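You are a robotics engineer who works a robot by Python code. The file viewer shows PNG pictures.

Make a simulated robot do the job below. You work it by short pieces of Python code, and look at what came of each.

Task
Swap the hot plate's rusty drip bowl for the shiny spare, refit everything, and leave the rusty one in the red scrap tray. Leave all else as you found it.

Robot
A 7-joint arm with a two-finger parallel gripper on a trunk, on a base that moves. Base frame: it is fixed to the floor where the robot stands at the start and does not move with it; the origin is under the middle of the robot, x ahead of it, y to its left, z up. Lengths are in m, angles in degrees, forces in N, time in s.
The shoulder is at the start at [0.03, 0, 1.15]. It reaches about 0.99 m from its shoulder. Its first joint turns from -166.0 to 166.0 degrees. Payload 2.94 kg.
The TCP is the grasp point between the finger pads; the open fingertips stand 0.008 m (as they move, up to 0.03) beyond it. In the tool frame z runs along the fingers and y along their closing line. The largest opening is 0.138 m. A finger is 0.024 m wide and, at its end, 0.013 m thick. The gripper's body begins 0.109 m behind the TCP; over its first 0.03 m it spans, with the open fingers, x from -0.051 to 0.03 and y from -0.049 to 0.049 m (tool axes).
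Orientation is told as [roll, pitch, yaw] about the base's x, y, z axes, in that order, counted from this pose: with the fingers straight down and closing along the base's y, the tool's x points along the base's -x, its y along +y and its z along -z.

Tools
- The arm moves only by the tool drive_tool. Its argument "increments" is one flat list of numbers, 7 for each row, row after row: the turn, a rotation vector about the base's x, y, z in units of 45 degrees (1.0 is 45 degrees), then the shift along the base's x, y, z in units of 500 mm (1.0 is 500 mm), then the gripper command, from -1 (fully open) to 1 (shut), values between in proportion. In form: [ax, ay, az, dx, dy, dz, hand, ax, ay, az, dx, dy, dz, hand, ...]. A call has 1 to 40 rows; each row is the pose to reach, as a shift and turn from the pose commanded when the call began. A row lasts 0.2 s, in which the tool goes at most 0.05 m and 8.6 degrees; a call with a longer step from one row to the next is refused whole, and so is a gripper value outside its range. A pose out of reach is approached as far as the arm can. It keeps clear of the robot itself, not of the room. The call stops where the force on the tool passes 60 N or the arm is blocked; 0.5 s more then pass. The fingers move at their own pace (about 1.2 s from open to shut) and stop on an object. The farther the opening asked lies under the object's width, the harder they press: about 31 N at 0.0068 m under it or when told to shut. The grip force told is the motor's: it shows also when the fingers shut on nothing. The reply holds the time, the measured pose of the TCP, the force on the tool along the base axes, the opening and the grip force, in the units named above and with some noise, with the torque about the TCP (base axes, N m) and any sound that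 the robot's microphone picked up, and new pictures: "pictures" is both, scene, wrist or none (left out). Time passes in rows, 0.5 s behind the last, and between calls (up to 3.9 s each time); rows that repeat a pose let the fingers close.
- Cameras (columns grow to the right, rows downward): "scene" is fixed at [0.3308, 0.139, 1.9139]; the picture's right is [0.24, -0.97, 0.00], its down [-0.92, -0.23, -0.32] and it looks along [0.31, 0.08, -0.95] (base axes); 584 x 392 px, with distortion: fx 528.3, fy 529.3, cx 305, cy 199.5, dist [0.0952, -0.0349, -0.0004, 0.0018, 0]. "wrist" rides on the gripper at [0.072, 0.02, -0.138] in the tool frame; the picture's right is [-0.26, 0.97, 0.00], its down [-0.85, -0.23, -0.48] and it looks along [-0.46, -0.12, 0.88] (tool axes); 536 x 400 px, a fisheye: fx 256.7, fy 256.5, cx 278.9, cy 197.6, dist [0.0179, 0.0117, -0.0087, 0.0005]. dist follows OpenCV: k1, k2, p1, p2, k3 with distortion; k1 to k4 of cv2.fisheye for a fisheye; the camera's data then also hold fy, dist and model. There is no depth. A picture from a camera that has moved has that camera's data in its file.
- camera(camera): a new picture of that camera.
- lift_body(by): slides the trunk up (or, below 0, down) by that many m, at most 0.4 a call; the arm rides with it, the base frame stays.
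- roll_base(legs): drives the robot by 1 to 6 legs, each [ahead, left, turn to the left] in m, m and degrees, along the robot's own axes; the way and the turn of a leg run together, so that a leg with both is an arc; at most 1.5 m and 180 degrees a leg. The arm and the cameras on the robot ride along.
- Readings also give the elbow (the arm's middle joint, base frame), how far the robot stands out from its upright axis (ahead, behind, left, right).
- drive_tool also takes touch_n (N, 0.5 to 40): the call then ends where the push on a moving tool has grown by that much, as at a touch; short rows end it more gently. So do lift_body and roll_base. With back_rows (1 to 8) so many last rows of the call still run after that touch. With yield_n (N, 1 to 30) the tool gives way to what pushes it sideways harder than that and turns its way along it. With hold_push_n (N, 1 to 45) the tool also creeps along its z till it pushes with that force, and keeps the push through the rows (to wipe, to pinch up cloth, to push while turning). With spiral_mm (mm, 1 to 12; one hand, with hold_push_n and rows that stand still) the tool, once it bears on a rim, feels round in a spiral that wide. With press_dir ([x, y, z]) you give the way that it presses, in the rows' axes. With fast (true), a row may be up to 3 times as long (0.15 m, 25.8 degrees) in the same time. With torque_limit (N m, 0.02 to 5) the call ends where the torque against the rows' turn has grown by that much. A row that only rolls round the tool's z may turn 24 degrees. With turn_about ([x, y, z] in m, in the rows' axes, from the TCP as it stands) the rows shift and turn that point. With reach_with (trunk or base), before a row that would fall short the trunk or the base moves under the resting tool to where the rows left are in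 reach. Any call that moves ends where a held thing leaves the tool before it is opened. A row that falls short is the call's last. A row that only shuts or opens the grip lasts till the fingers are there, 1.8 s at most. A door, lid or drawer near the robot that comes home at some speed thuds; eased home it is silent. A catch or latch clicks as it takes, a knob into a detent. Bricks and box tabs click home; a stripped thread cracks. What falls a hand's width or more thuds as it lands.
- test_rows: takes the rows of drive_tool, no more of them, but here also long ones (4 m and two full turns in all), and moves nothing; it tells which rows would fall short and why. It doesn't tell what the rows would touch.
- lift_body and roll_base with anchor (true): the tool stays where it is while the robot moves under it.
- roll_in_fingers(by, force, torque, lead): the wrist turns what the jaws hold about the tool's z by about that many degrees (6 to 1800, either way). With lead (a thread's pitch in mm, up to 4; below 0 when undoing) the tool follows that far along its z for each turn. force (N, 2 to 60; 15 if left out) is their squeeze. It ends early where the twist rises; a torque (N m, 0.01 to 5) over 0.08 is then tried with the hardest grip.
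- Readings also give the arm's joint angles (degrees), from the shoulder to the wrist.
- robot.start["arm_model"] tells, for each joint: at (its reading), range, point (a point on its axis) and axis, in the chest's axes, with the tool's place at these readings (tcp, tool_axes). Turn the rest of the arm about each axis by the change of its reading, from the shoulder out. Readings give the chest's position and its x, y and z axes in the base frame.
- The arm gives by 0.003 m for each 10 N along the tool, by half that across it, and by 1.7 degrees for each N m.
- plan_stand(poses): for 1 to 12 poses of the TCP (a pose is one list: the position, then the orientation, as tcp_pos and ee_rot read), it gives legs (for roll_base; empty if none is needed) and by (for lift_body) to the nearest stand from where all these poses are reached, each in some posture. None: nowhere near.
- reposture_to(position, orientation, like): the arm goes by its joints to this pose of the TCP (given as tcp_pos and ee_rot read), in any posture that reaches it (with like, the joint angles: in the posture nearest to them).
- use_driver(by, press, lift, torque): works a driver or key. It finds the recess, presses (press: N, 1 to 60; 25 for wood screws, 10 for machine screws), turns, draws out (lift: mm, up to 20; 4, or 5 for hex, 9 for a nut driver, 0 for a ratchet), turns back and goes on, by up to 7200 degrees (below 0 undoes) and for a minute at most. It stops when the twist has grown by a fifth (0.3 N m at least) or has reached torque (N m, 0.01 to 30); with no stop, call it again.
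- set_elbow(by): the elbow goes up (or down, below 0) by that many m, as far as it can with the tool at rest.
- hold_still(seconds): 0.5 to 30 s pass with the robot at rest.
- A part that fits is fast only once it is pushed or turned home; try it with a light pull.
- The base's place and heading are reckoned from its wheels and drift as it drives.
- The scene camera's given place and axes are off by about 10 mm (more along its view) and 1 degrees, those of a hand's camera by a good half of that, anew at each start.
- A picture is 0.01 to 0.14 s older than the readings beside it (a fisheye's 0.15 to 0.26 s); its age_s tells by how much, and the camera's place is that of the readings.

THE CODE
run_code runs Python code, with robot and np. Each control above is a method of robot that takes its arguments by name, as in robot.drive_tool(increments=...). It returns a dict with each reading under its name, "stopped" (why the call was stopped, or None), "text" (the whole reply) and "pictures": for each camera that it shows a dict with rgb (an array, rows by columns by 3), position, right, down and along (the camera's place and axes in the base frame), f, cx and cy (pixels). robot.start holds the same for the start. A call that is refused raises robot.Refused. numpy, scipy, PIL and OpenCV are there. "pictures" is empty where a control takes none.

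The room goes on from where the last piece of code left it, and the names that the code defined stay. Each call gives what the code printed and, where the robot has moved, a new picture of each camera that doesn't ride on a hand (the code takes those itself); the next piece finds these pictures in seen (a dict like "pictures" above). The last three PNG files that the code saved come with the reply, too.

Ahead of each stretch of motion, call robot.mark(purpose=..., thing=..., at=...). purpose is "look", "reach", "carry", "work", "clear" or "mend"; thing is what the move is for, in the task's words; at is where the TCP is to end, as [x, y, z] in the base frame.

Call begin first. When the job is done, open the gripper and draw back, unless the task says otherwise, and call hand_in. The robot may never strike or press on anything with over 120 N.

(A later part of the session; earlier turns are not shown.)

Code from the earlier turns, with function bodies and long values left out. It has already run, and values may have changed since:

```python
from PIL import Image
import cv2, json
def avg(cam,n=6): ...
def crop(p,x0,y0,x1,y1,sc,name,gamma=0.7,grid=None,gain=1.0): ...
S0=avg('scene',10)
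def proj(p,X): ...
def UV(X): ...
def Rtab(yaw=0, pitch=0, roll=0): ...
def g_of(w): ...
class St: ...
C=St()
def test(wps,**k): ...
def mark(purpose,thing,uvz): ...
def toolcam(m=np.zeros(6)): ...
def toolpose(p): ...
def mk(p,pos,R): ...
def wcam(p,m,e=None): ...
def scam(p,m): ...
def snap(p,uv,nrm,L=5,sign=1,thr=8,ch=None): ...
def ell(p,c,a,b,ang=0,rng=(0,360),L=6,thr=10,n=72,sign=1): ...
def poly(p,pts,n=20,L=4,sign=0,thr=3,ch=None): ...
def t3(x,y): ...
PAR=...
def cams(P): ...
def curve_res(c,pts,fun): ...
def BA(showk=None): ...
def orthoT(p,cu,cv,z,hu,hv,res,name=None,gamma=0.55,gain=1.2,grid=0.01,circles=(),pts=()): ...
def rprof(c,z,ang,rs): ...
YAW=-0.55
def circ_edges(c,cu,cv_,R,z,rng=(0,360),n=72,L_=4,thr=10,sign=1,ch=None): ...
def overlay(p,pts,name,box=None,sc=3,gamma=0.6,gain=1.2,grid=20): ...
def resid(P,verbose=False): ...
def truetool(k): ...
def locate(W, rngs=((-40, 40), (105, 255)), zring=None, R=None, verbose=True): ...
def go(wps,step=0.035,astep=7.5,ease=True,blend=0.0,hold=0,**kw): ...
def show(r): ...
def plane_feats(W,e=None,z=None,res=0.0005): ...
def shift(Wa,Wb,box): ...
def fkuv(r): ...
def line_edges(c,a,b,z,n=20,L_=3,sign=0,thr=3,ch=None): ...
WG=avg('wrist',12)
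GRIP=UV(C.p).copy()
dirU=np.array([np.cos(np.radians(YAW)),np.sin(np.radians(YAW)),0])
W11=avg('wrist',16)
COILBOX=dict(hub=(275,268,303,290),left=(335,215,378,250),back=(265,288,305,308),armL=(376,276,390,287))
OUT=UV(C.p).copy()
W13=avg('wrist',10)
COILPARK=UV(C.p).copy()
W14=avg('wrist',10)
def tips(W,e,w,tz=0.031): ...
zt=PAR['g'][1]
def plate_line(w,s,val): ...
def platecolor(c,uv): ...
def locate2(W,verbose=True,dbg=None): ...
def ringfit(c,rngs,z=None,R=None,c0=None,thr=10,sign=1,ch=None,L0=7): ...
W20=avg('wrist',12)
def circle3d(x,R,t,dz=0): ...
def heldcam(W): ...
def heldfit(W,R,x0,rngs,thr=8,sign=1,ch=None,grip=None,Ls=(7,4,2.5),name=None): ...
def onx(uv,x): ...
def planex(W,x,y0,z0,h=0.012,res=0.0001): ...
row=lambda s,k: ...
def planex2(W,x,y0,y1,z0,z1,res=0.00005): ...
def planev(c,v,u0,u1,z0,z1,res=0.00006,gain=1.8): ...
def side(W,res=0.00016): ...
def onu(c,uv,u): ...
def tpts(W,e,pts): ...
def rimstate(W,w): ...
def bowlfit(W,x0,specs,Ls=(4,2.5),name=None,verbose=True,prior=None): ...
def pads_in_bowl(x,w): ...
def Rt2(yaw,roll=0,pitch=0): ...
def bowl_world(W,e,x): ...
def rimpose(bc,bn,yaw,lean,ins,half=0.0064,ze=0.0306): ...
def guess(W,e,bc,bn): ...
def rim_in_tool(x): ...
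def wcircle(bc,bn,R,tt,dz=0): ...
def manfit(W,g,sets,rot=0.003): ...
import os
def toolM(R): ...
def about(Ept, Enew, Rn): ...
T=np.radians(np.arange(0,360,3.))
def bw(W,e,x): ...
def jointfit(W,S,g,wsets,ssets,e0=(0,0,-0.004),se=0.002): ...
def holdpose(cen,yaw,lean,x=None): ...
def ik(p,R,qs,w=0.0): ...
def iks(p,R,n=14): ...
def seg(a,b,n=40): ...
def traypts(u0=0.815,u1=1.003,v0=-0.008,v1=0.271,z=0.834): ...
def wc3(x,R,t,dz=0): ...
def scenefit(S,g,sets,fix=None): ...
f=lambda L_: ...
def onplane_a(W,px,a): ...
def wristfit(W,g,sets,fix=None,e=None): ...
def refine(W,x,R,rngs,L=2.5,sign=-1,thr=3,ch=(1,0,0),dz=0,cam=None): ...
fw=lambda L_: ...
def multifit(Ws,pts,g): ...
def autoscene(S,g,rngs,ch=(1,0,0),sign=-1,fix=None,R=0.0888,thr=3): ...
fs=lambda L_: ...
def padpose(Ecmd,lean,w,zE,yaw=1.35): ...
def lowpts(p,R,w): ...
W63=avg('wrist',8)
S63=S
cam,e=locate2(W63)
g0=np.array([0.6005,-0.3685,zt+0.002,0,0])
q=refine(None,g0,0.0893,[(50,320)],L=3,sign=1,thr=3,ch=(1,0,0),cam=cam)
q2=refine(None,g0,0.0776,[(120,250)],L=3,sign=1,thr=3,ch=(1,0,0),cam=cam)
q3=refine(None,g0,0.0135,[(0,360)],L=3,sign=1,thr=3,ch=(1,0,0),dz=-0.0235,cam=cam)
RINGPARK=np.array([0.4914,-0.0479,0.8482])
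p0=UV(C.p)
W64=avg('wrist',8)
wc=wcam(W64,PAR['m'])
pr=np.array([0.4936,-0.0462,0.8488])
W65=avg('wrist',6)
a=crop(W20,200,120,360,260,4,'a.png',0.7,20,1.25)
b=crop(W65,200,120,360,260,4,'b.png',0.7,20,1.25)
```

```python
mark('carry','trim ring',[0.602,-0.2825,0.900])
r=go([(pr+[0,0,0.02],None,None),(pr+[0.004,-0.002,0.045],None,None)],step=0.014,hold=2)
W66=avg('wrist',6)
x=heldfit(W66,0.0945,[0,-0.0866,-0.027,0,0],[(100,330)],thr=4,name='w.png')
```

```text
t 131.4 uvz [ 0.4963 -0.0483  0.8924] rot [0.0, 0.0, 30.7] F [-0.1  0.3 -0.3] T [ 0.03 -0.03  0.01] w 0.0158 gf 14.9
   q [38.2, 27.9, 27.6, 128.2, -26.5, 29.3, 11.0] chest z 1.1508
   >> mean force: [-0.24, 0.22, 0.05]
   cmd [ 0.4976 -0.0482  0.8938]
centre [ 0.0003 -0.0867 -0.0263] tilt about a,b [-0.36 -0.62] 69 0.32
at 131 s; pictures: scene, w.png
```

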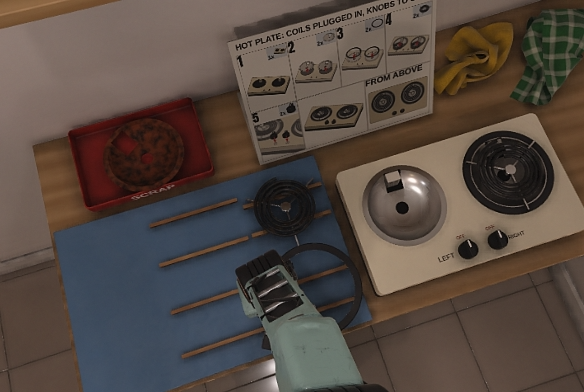

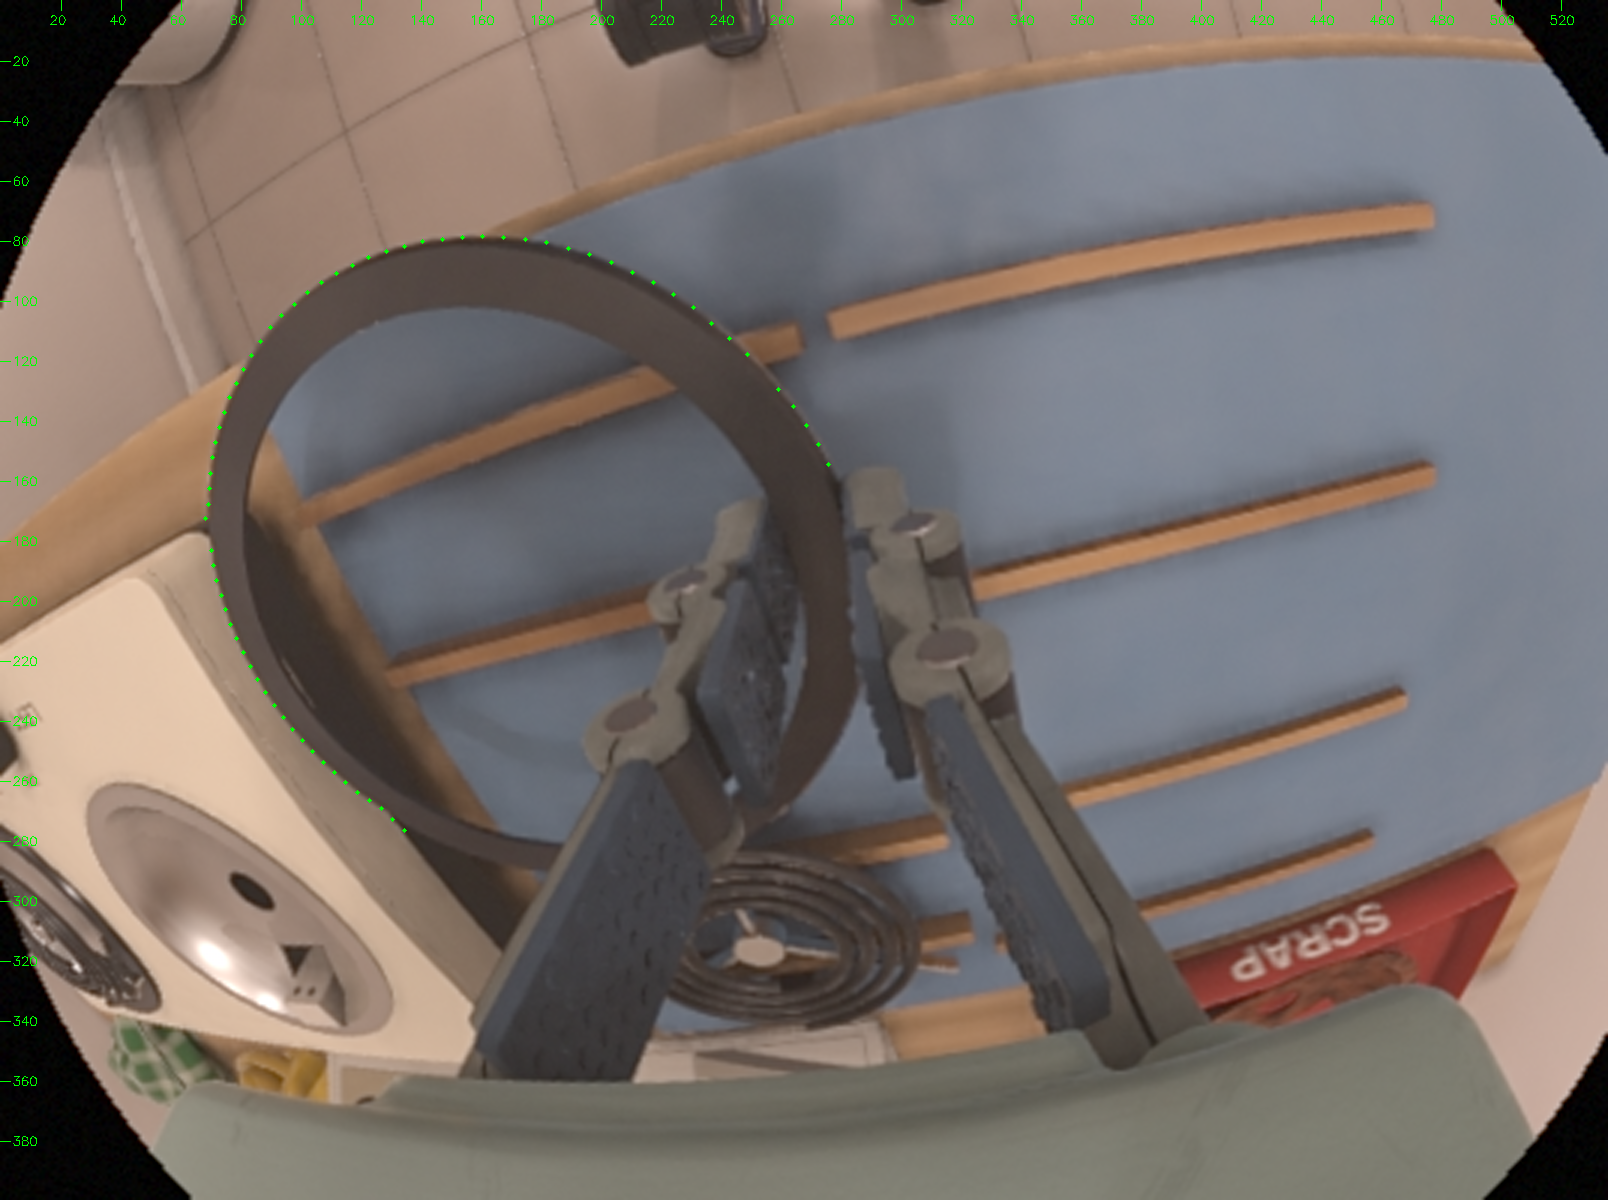

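```python
ps=np.array([0.6020,-0.2820,0.900])
r=go([((0.515,-0.065,0.928),None,None),(ps+[-0.006,0.015,0.028],None,None),(ps+[0,0,0.011],None,None)],step=0.028,blend=0.015,hold=2)
W67=avg('wrist',8)
cam,e=locate2(W67)
x=heldfit(W67,0.0945,[0,-0.0866,-0.027,0,0],[(110,330)],thr=5,name='w.png')
bowl_world(W67,e,x)
cam20,e20=locate2(W20); x20=heldfit(W20,0.0945,[0,-0.0866,-0.027,0,0],[(110,330)],thr=5); bowl_world(W20,e20,x20)
print(PAR['L'],PAR['R'],PAR['g'])
```

```text
t 134.3 uvz [ 0.6024 -0.2824  0.9093] rot [0.0, 0.0, 30.7] F [-0.3 -0.3 -0.6] T [0.03 0.02 0.01] w 0.0158 gf 15.0
   q [52.1, 47.8, 26.5, 85.5, -24.7, 52.5, -17.2] chest z 1.1504
   >> mean force: [0.77, -0.36, -0.9]
   cmd [ 0.602 -0.282  0.911]
true tcp [ 0.6003 -0.283   0.9096] rot err [ 0.24 -0.14 -0.03] med 0.34 [('back', 32), ('front', 12)] 45 2
centre [ 0.0003 -0.0867 -0.0267] tilt about a,b [-0.53 -0.44] 74 0.24
   bowl centre [ 0.5995 -0.3696  0.8826] dz 0.0165 slope up along u,v (deg) [ 0.54 -0.36]
true tcp [ 0.6027 -0.2825  0.8991] rot err [-0.05  0.05 -0.05] med 0.34 [('back', 33), ('front', 10)] 36 2
centre [-0.0016 -0.0857 -0.0298] tilt about a,b [ 0.12 -0.19] 74 0.25
   bowl centre [ 0.6    -0.3683  0.8696] dz 0.0034 slope up along u,v (deg) [ 0.15 -0.08]
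[ 0.6005 -0.3685] [ 0.5987 -0.6042] [0.0945 0.8661 0.003 ]
at 134 s; pictures: scene, w.png
```

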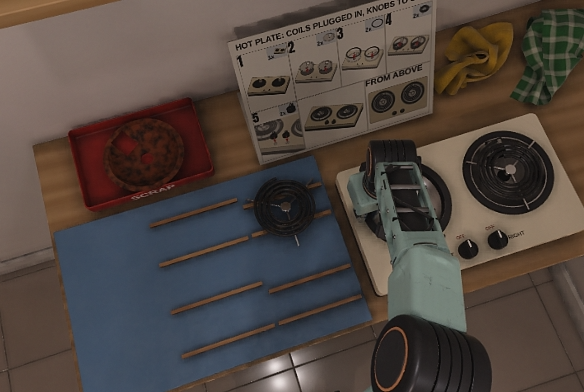

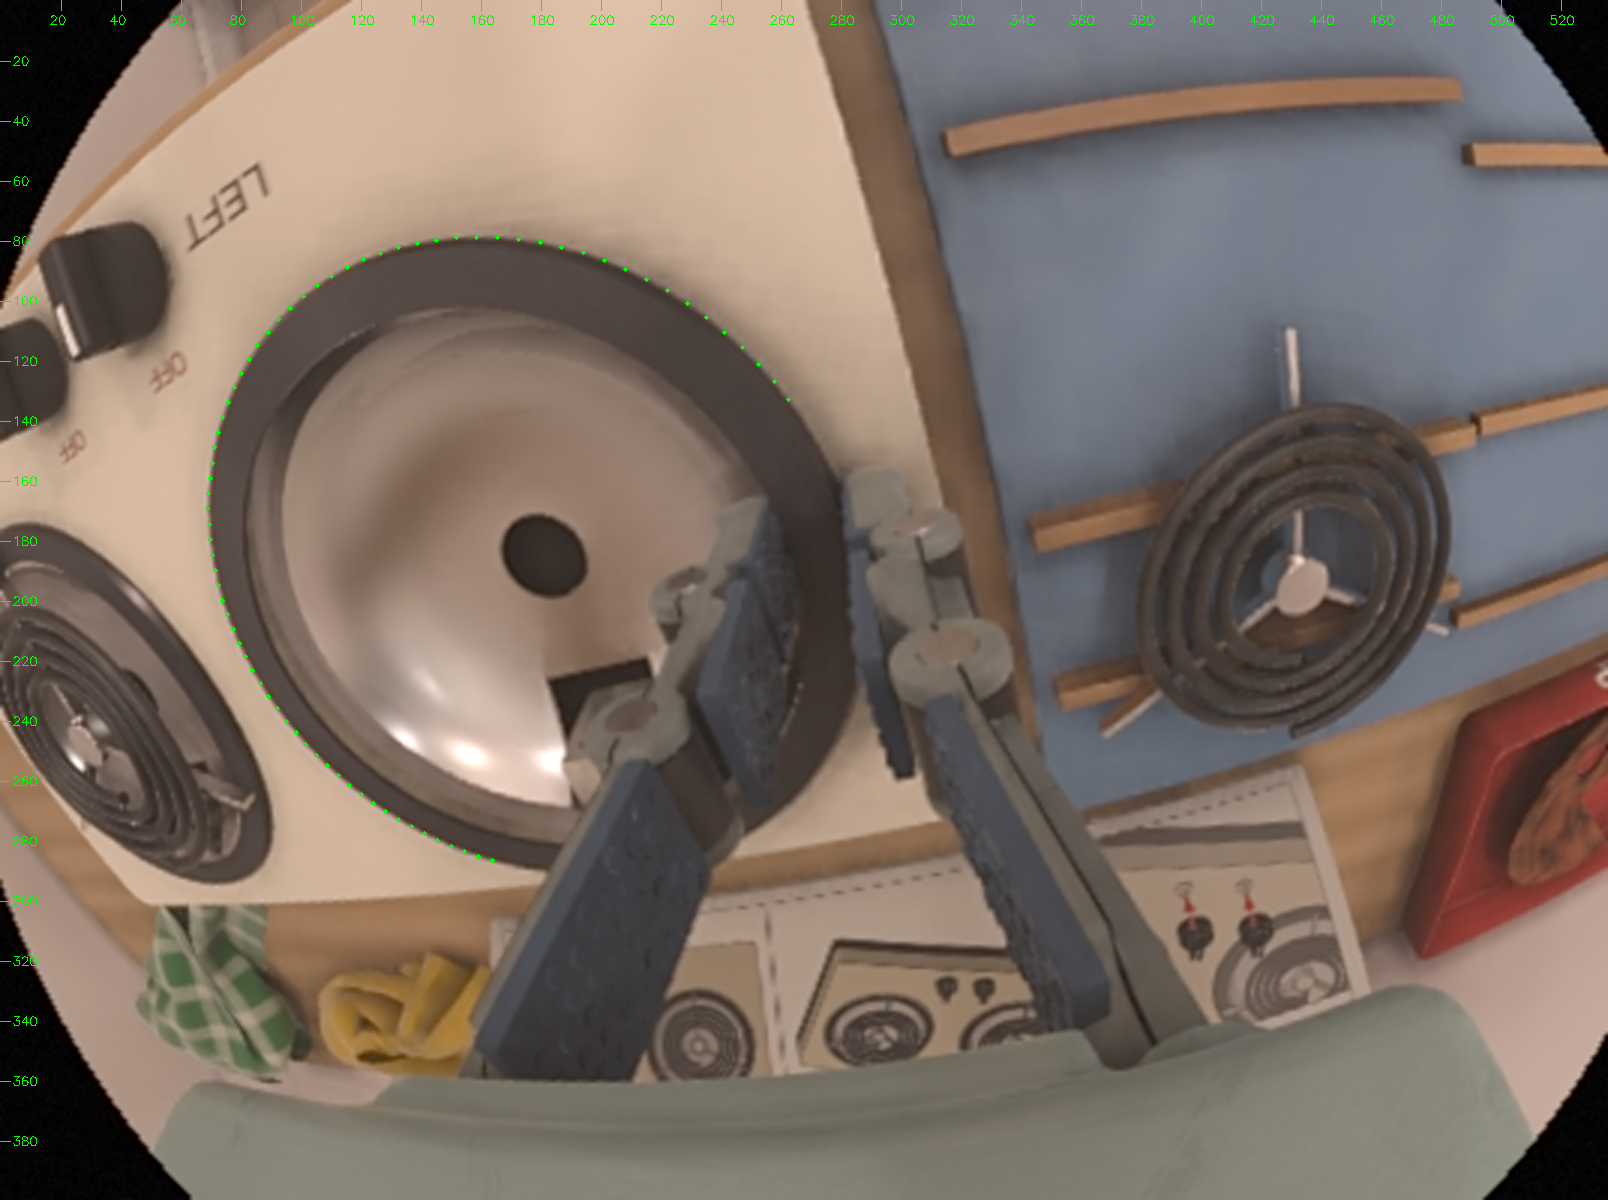

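```python
r=go([((0.6031,-0.2811,0.9003),None,None)],step=0.005,hold=2,touch_n=4)
W68=avg('wrist',8)
cam,e=locate2(W68)
x=heldfit(W68,0.0945,[0,-0.0866,-0.027,0,0],[(110,330)],thr=5)
bowl_world(W68,e,x)
crop(W68,40,50,360,320,4,'w.png',0.8,20,1.1)
```

```text
t 135.8 uvz [ 0.6032 -0.2827  0.9011] rot [0.0, 0.0, 30.7] F [ 0.3 -0.1 -0.7] T [ 0.02 -0.03 -0.01] w 0.0158 gf 14.2
   q [52.6, 49.0, 27.4, 85.5, -26.3, 51.9, -16.0] chest z 1.1502
   >> stopped in row 5: the force on the tool changed by as much as was asked; the commanded pose now lies on the row's line, as far along as the tool got
   cmd [ 0.603  -0.2812  0.9012]
true tcp [ 0.6015 -0.2822  0.9001] rot err [-0.    0.02 -0.06] med 0.16 [('back', 33), ('front', 11)] 36 2
centre [ 0.0004 -0.0867 -0.0267] tilt about a,b [-0.5  -0.45] 74 0.23
   bowl centre [ 0.6006 -0.369   0.8736] dz 0.0074 slope up along u,v (deg) [ 0.52 -0.59]
at 136 s; pictures: scene, w.png
```

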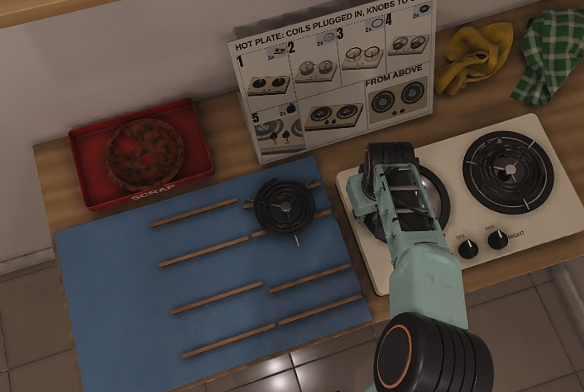

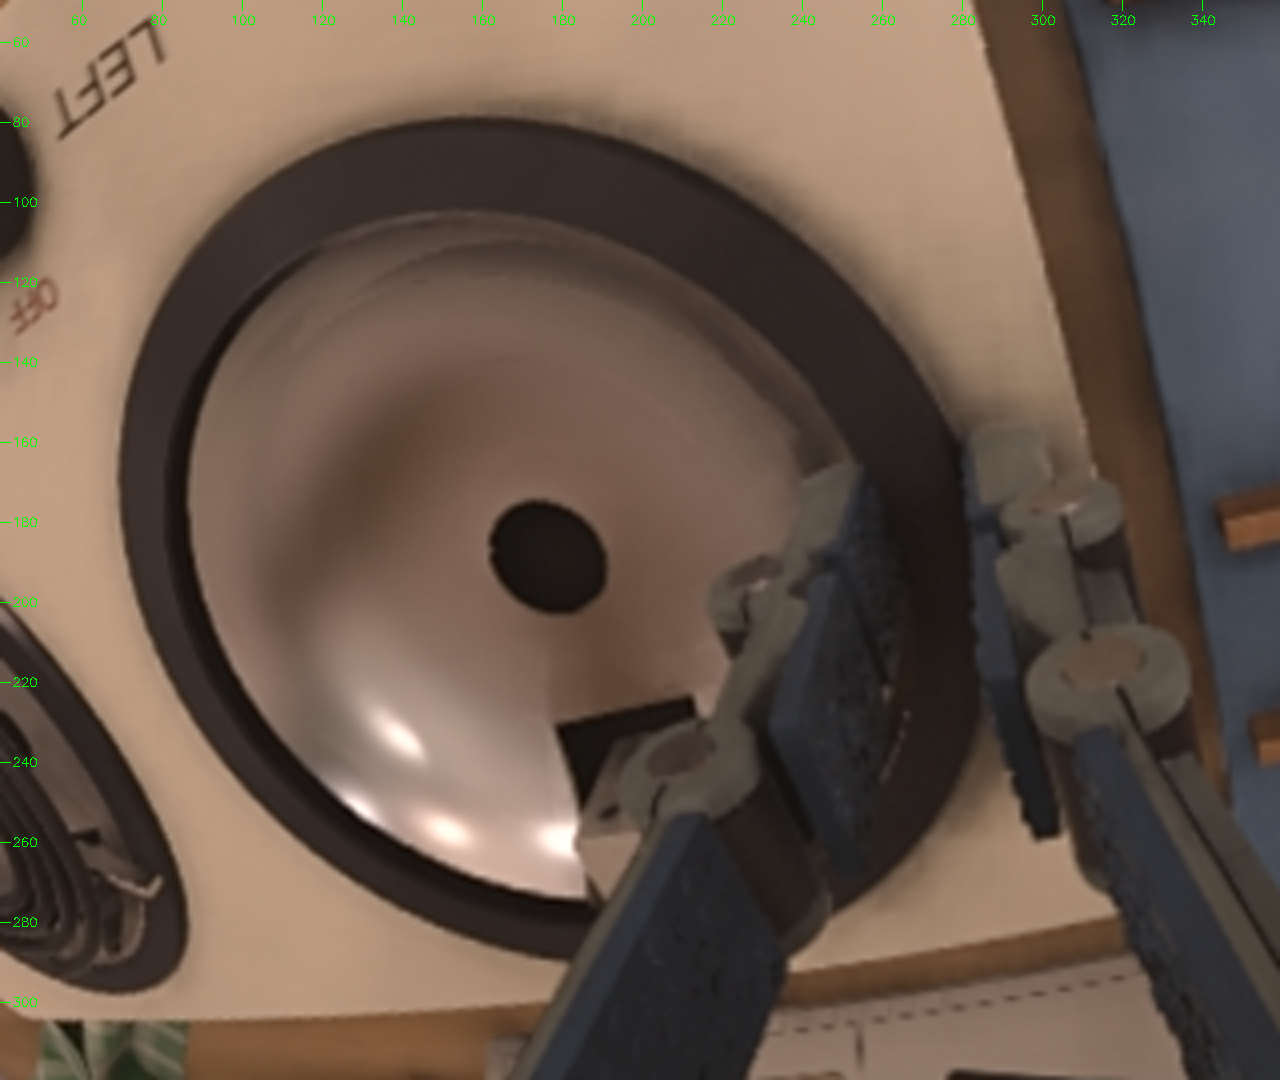

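```python
p0=UV(C.p)
mark('clear','trim ring',p0+[0,0,0.03])
r=go([(None,None,g_of(0.021))],hold=1)
r=go([(p0+[0,0,0.018],None,None),(p0+[0,0.006,0.03],None,None)],step=0.015,hold=2)
W69=avg('wrist',8)
cam,e=locate2(W69)
print(ringfit(cam,[(110,330)],z=zt+0.003,R=0.0945))
g0=np.array([0.6005,-0.3685,zt+0.0035,0,0])
q=refine(None,g0,0.0945,[(70,330)],L=3,sign=1,thr=5,cam=cam)
x=wristfit(W69,g0,[(0.0945,0,q)],e=e)
crop(W69,40,50,360,320,4,'w.png',0.8,20,1.1)
```

```text
t 136.6 uvz [ 0.6032 -0.2831  0.9014] rot [0.0, 0.0, 30.7] F [-0.1 -0.3  0.1] T [-0.02  0.01  0.01] w 0.0214 gf 0.2
   q [52.6, 49.0, 27.4, 85.5, -26.3, 51.9, -16.0] chest z 1.1503
   >> mean force: [0.03, 0.13, 0.87]
   cmd [ 0.603  -0.2812  0.9012]
t 137.9 uvz [ 0.6034 -0.2763  0.9316] rot [0.0, 0.0, 30.7] F [ 0.2 -0.2 -0.8] T [ 0.01  0.   -0.02] w 0.0214 gf 0.0
   q [52.8, 45.8, 28.3, 85.9, -24.8, 54.5, -16.4] chest z 1.1503
   >> mean force: [-0.1, -0.14, 0.24]
   cmd [ 0.603  -0.2752  0.9312]
true tcp [ 0.6012 -0.2759  0.931 ] rot err [ 0.05 -0.13 -0.05] med 0.32 [('back', 32), ('front', 14)] 52 2
(array([ 0.6012, -0.3683,  0.095 ]), 73, 0.14)
[0.  0.1 0.  0.1 0.2 0.1 0.3 0.2 0.  0.1 0.1 0.2 0.1 0.1 0.1 0.1 0.1 0.1 0.1 0.2 0.1 0.2 0.2 0.  0.1 0.1 0.1 0.1 0.1 0.2 0.3 0.  0.1 0.2 0.  0.1 0.1 0.1 0.1 0.1 0.1 0.3 0.1 0.1 0.1 0.1 0.2 0.  0.1
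 0.1 0.  0.  0.1 0.1 0.  0.1 0.1 0.  0.  0.  0.1 0.1 0.1 0.  0.1 0.1]
[ 0.6006 -0.3684  0.869 ] [-0.315  -0.4344]
at 138 s; pictures: scene, w.png
```

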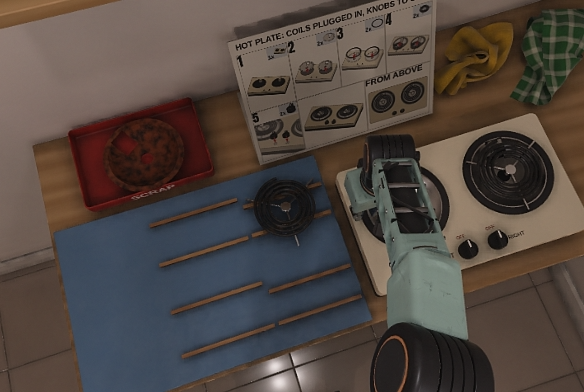

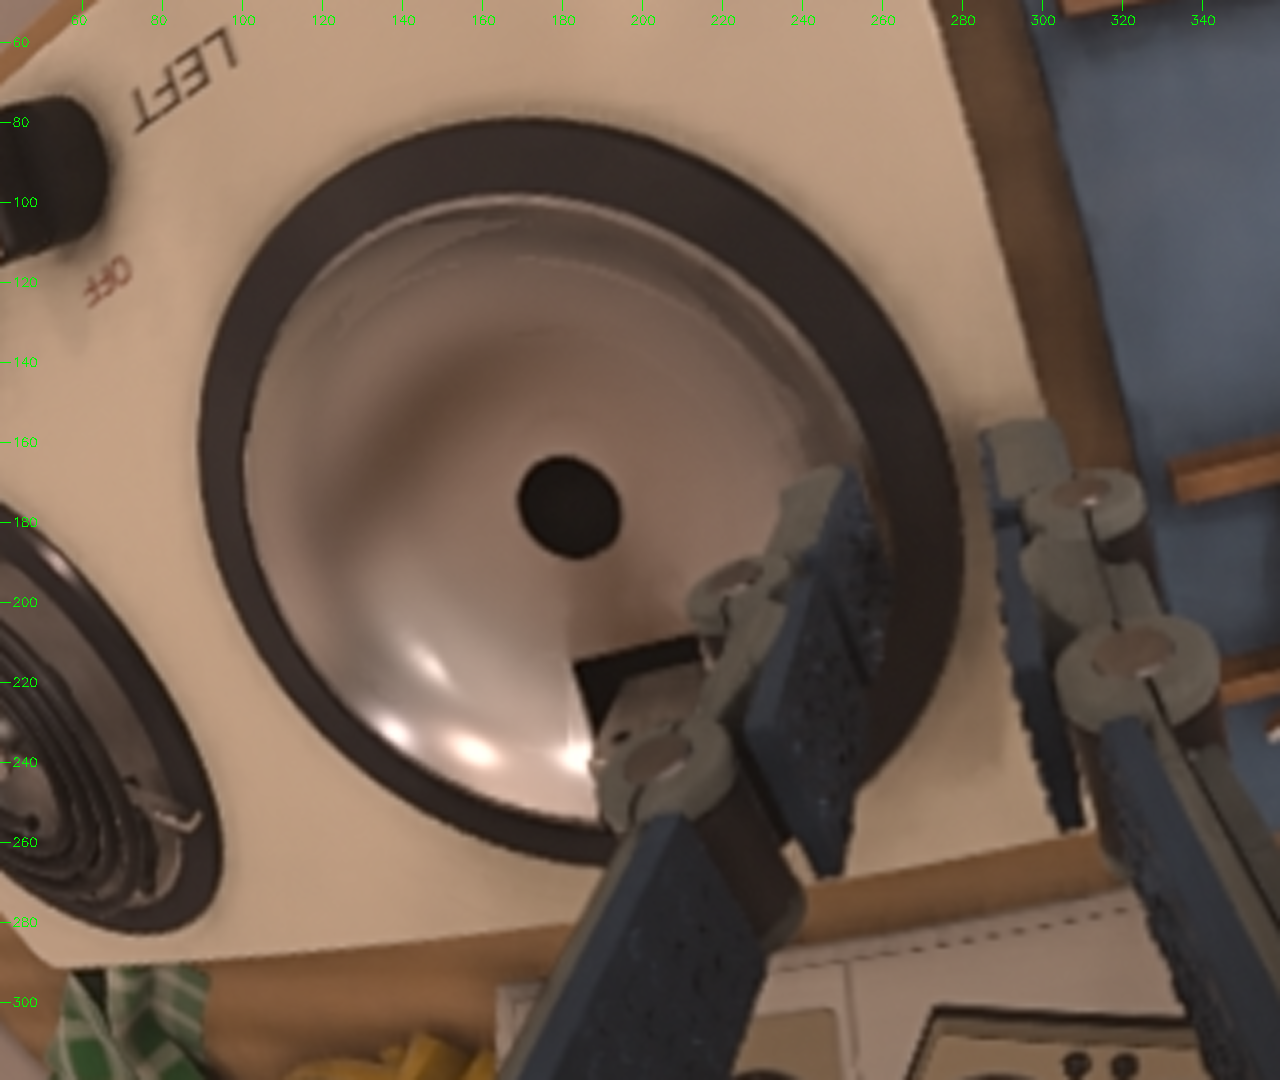

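```python
print(COILBOX,GRIP,OUT,COILPARK,dirU)
ims=[]
for nm in ['W9','WG','W11','W12','W13','W14']:
    W_=globals().get(nm)
    if W_ is None: print(nm,'none'); continue
    print(nm,UV(toolpose(W_)[0]))
    a=crop(W_,170,140,370,330,3,'a.png',0.6,20,1.3); cv2.putText(a,nm,(250,50),0,0.8,(255,255,0),2); ims.append(a)
os.remove('a.png')
while len(ims)<6: ims.append(ims[0]*0)
Image.fromarray(np.vstack([np.hstack(ims[:3]),np.hstack(ims[3:])])).save('w.png')
a=orthoT(scam(S63,PAR['s']),0.685,-0.136,0.825,0.11,0.11,0.0004,None,gamma=0.6,gain=1.3,grid=0.02,pts=[COILPARK[:2]])
b=orthoT(scam(S0,PAR['s']),0.6005,-0.3685,0.877,0.11,0.11,0.0004,None,gamma=0.6,gain=1.3,grid=0.02,pts=[GRIP[:2]])
Image.fromarray(np.hstack([a,b])).save('s.png')
```

```text
{'hub': (275, 268, 303, 290), 'left': (335, 215, 378, 250), 'back': (265, 288, 305, 308), 'armL': (376, 276, 390, 287)} [ 0.5153 -0.3667  0.9034] [ 0.4853 -0.3664  0.9046] [ 0.6005 -0.135   0.8507] [ 1.     -0.0096  0.    ]
W9 [ 0.5145 -0.3668  0.9037]
WG [ 0.5145 -0.3657  0.9033]
W11 [ 0.4852 -0.3662  0.9031]
W12 [ 0.5997 -0.1361  0.8627]
W13 [ 0.5998 -0.1349  0.8508]
W14 [ 0.6    -0.1348  0.8509]
at 138 s; pictures: w.png, s.png
```

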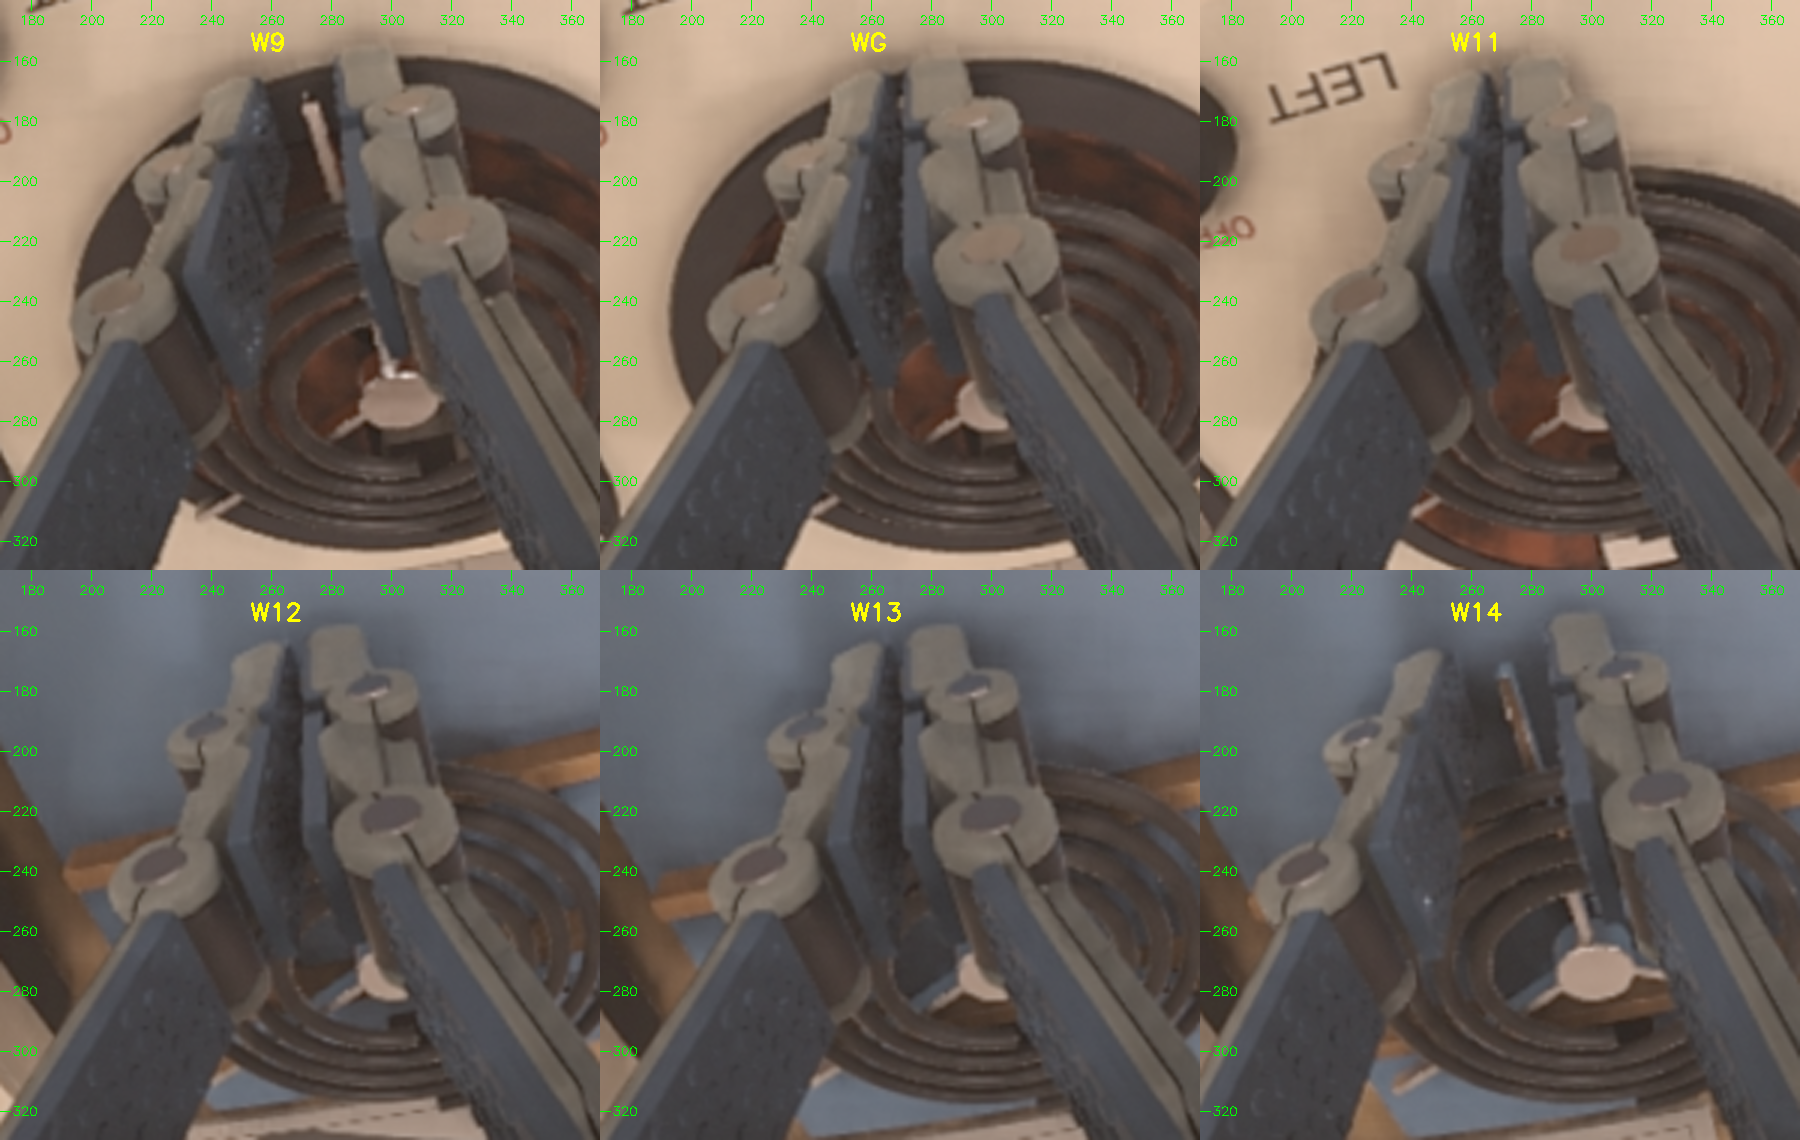

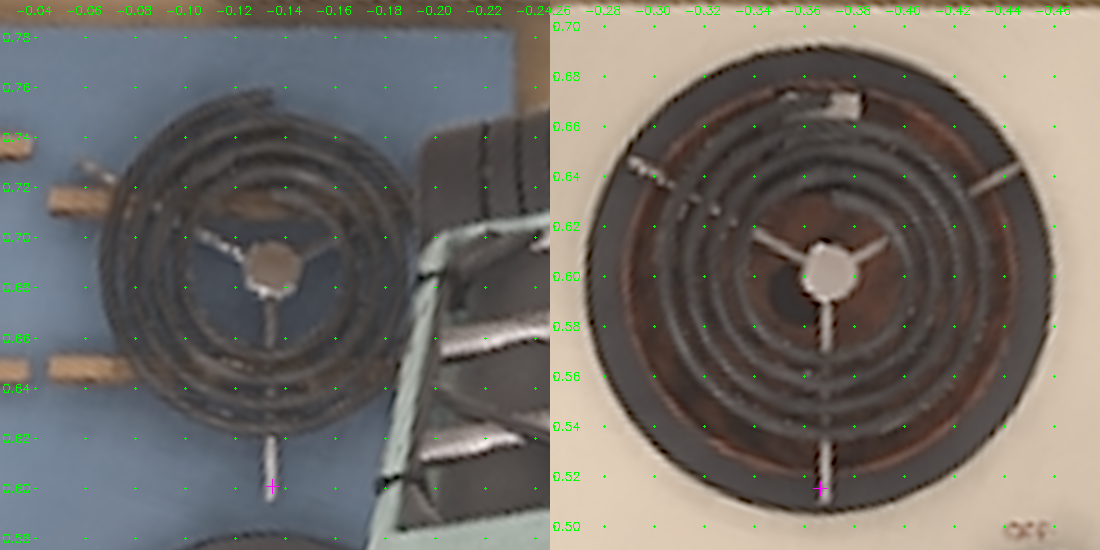

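```python
mark('reach','heating coil',COILPARK)
r=go([((0.601,-0.165,0.918),None,g_of(0.018)),(COILPARK+[0,0,0.025],None,None),(COILPARK+[0,0,0.0008],None,None)],step=0.028,blend=0.015,hold=2)
W70=avg('wrist',8)
for k,b in COILBOX.items():
    try: print(k,shift(W14,W70,b),shift(W13,W70,b))
    except Exception as ex: print(k,'fail')
a=crop(W14,170,140,400,330,3,'a.png',0.6,20,1.3); b=crop(W70,170,140,400,330,3,'b.png',0.6,20,1.3)
Image.fromarray(np.hstack([a,b])).save('w.png'); os.remove('a.png'); os.remove('b.png')
```

```text
t 140.0 uvz [ 0.6005 -0.1362  0.8498] rot [-0.1, 0.0, 30.7] F [-0.2 -0.3  0. ] T [-0.03 -0.01 -0.02] w 0.0181 gf 0.0
   q [39.4, 45.7, 24.5, 102.5, -29.0, 38.1, 2.7] chest z 1.1508
   >> mean force: [0.05, -0.14, 0.09]
   cmd [ 0.6005 -0.135   0.8515]
hub [2.54 0.49] [3.11 0.06]
left [-2.53  0.24] [4.65 0.4 ]
back [3.01 0.47] [2.56 0.38]
armL [2.84 0.32] [1.79 0.23]
at 140 s; pictures: scene, w.png
```

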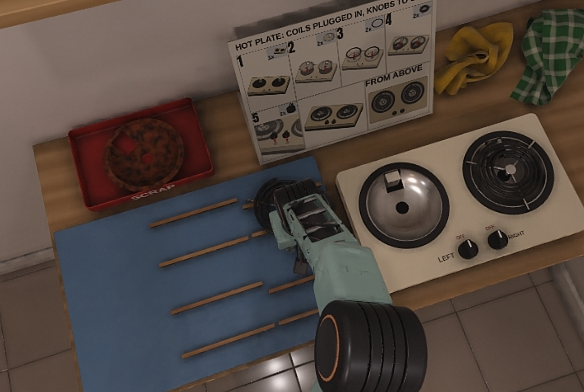

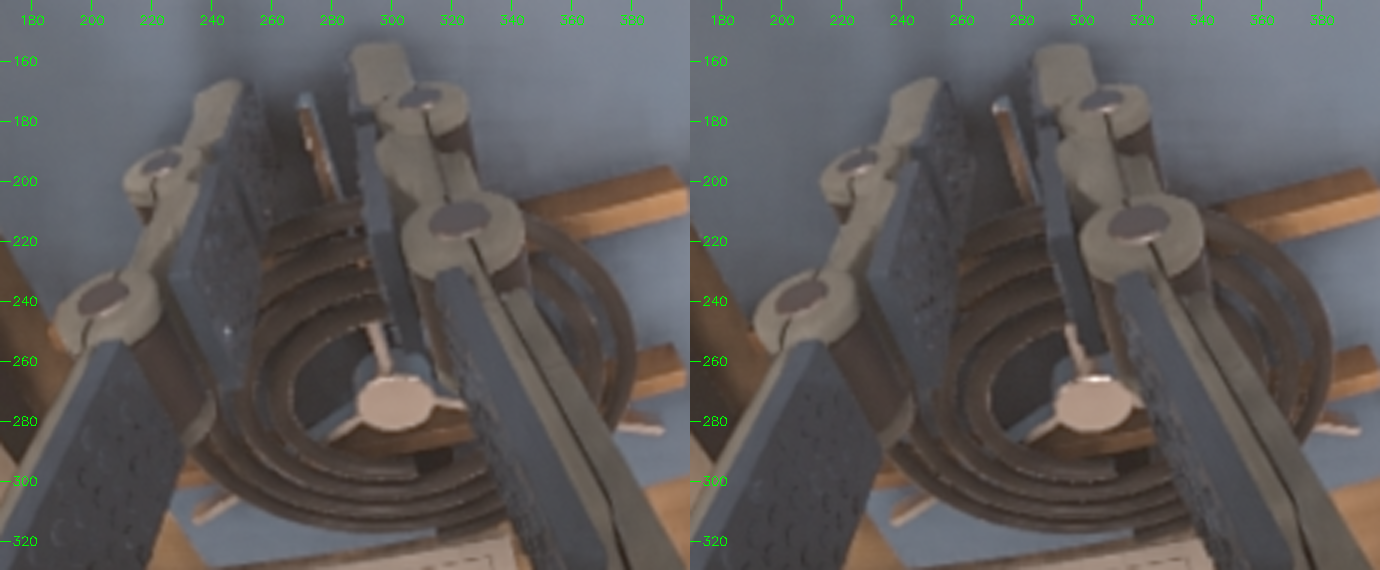

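```python
pc=UV(C.p)+[0,0.0017,0.0008]
r=go([(pc,None,g_of(0.013)),(pc,None,g_of(0.013))],step=0.002,ease=False)
r=go([(None,None,1.0)],hold=2)
W71=avg('wrist',8)
for k,b in COILBOX.items():
    try: print(k,shift(WG,W71,b),shift(W13,W71,b))
    except Exception as ex: print(k,'fail')
a=crop(W13,170,140,400,330,3,'a.png',0.6,20,1.3); b=crop(W71,170,140,400,330,3,'b.png',0.6,20,1.3)
Image.fromarray(np.hstack([a,b])).save('w.png'); os.remove('a.png'); os.remove('b.png')
```

```text
t 140.7 uvz [ 0.6011 -0.1349  0.8523] rot [-0.1, 0.0, 30.7] F [-0.  -0.4  0.1] T [-0.    0.01  0.01] w 0.0136 gf 0.0
   q [39.3, 45.4, 24.5, 102.8, -28.9, 38.0, 2.8] chest z 1.1508
   cmd [ 0.6005 -0.1333  0.8523]
t 141.7 uvz [ 0.601  -0.1349  0.8523] rot [-0.2, 0.0, 30.9] F [ 0.4  0.2 -0.2] T [-0.02 -0.03  0.02] w 0.0029 gf 28.5
   q [39.3, 45.4, 24.6, 102.8, -29.0, 38.0, 2.7] chest z 1.1508
   >> mean force: [-0.16, 0.08, 0.02]
   cmd [ 0.6005 -0.1333  0.8523]
hub [ 0.06 -0.22] [ 0.27 -0.15]
left fail
back [ 2.1  -0.26] [ 1.52 -0.44]
armL [ 1.08 -0.54] [ 0.5  -0.23]
at 142 s; pictures: scene, w.png
```

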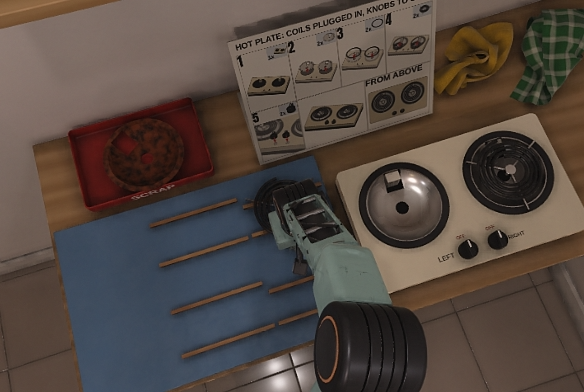

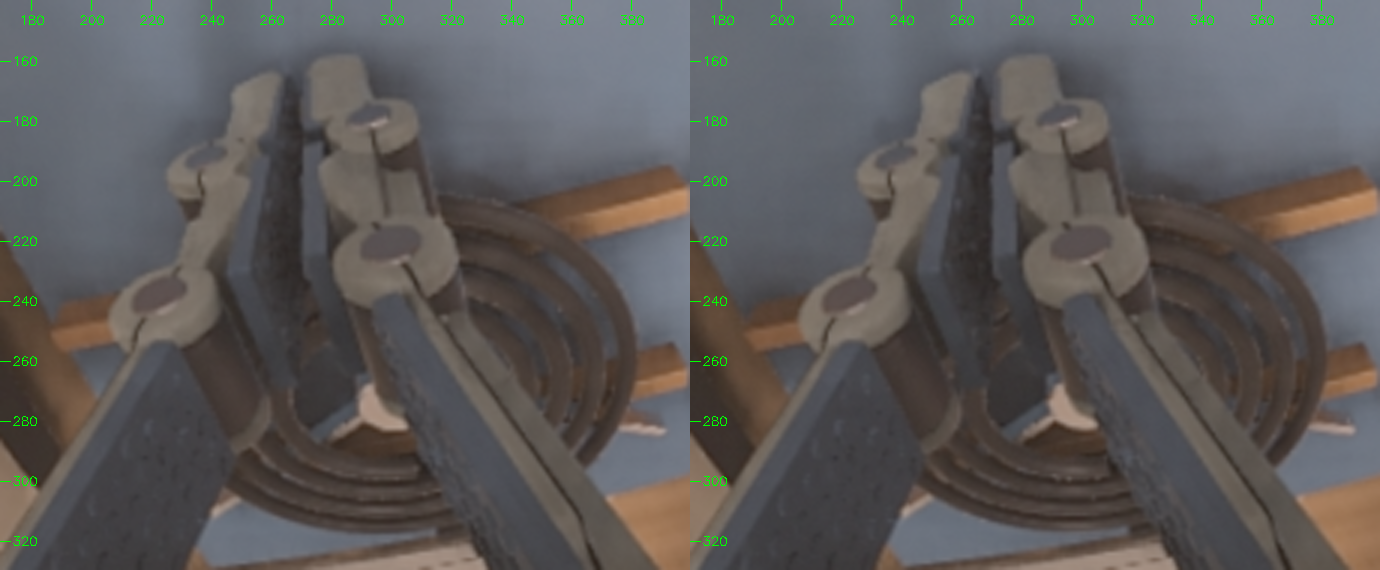

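```python
mark('carry','heating coil',OUT)
r=go([(pc+[0,0,0.03],None,None),(pc+[-0.02,-0.005,0.085],None,None),(OUT+[0.005,0.02,0.034],None,None),(OUT+[0,0,0.026],None,None),(OUT+[0,0,0.008],None,None)],step=0.028,blend=0.012,hold=2)
W72=avg('wrist',8)
cam,e=locate2(W72); locate2(W11); locate2(WG)
for k,b in COILBOX.items():
    try: print(k,shift(W71,W72,b),shift(W11,W72,b))
    except Exception as ex: print(k,'fail')
a=crop(W11,200,180,410,345,4,'a.png',0.6,20,1.3); b=crop(W72,200,180,410,345,4,'b.png',0.6,20,1.3)
Image.fromarray(np.hstack([a,b])).save('w.png'); os.remove('a.png'); os.remove('b.png')
```

```text
t 145.0 uvz [ 0.4856 -0.3659  0.9125] rot [0.0, -0.5, 31.6] F [-1.7  3.9 -0.3] T [ 0.14 -0.11  0.42] w 0.0036 gf 28.6
   q [69.2, 43.9, 27.8, 93.4, -25.0, 48.8, -31.3] chest z 1.1511
   >> mean force: [-2.93, 2.52, 0.4]
   cmd [ 0.4853 -0.3664  0.9126]
true tcp [ 0.4824 -0.368   0.9113] rot err [ 0.23 -0.02 -0.01] med 0.39 [('back', 24), ('left', 40)] 44 2
true tcp [ 0.4842 -0.3677  0.9026] rot err [ 0.06 -0.06 -0.04] med 0.38 [('back', 24), ('left', 40)] 43 2
true tcp [ 0.5137 -0.368   0.9024] rot err [ 0.03 -0.08 -0.01] med 0.29 [('back', 26), ('left', 40)] 49 2
hub [1.89 1.65] [1.48 1.23]
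left fail
back fail
armL fail
at 145 s; pictures: scene, w.png
```

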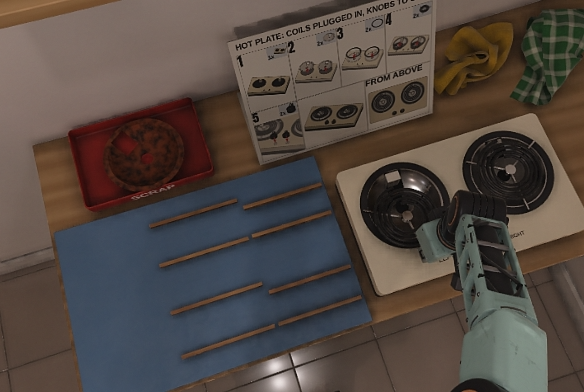

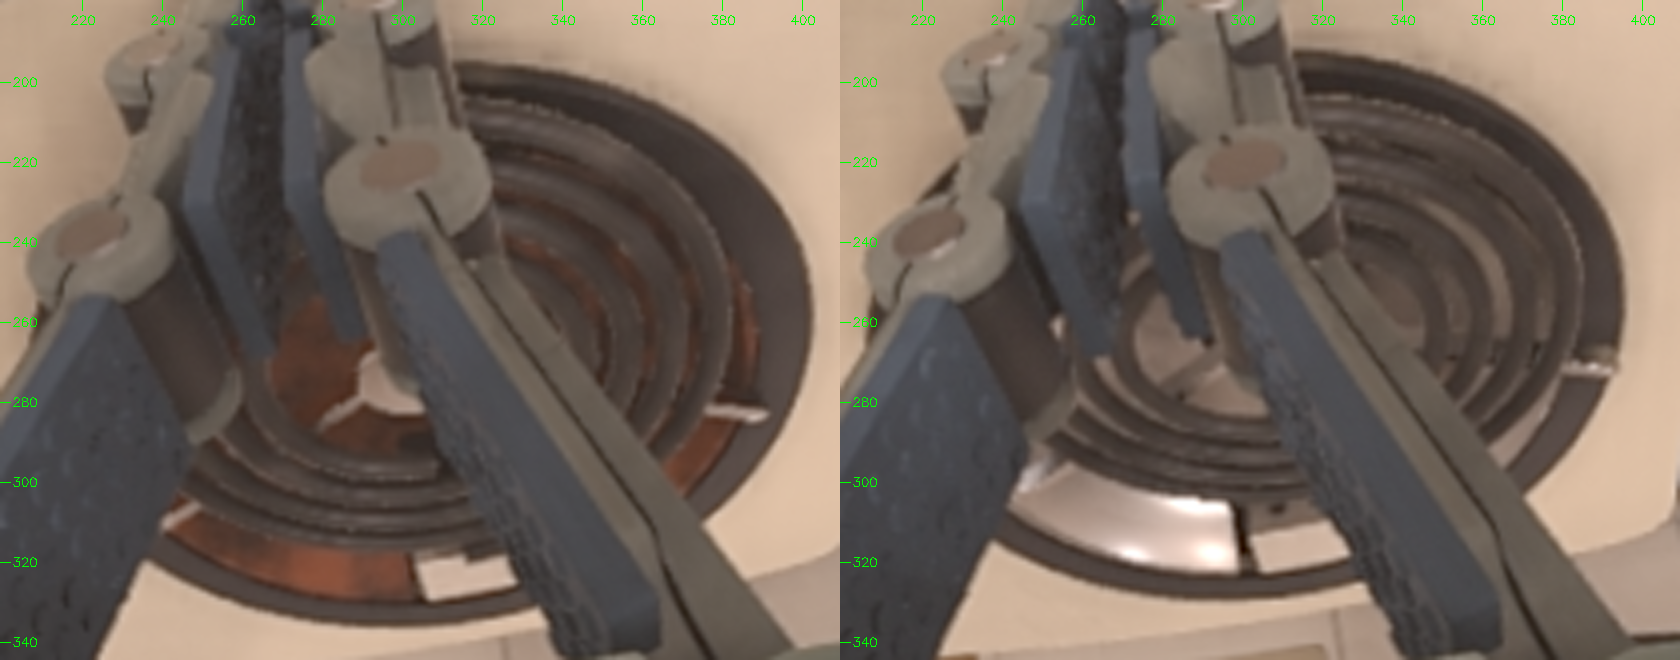

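```python
S=avg('scene',12); S72=S
crop(S,345,150,475,270,8,'s.png',0.6,10,1.3)
crop(W72,140,120,430,360,5,'w.png',0.7,20,1.2)
a=orthoT(scam(S,PAR['s']),0.6005,-0.3685,zt+0.004,0.11,0.11,0.00025,'s2.png',gamma=0.6,gain=1.3,grid=0.02,circles=[(0.6005,-0.3685,0.0945),(0.6005,-0.3685,0.078)])
print(ringfit(cam,[(-50,5),(50,170)],z=zt+0.003,R=0.0945))
print(ringfit(scam(S,PAR['s']),[(-100,170)],z=zt+0.003,R=0.0945,L0=4),ringfit(scam(S0,PAR['s']),[(-100,170)],z=zt+0.003,R=0.0945,L0=4))
```

```text
(array([ 0.5992, -0.372 ,  0.0953]), 56, 0.18)
(array([ 0.6   , -0.371 ,  0.0948]), 90, 0.03) (array([ 0.6003, -0.3682,  0.0949]), 90, 0.2)
at 145 s; pictures: s.png, w.png, s2.png
```

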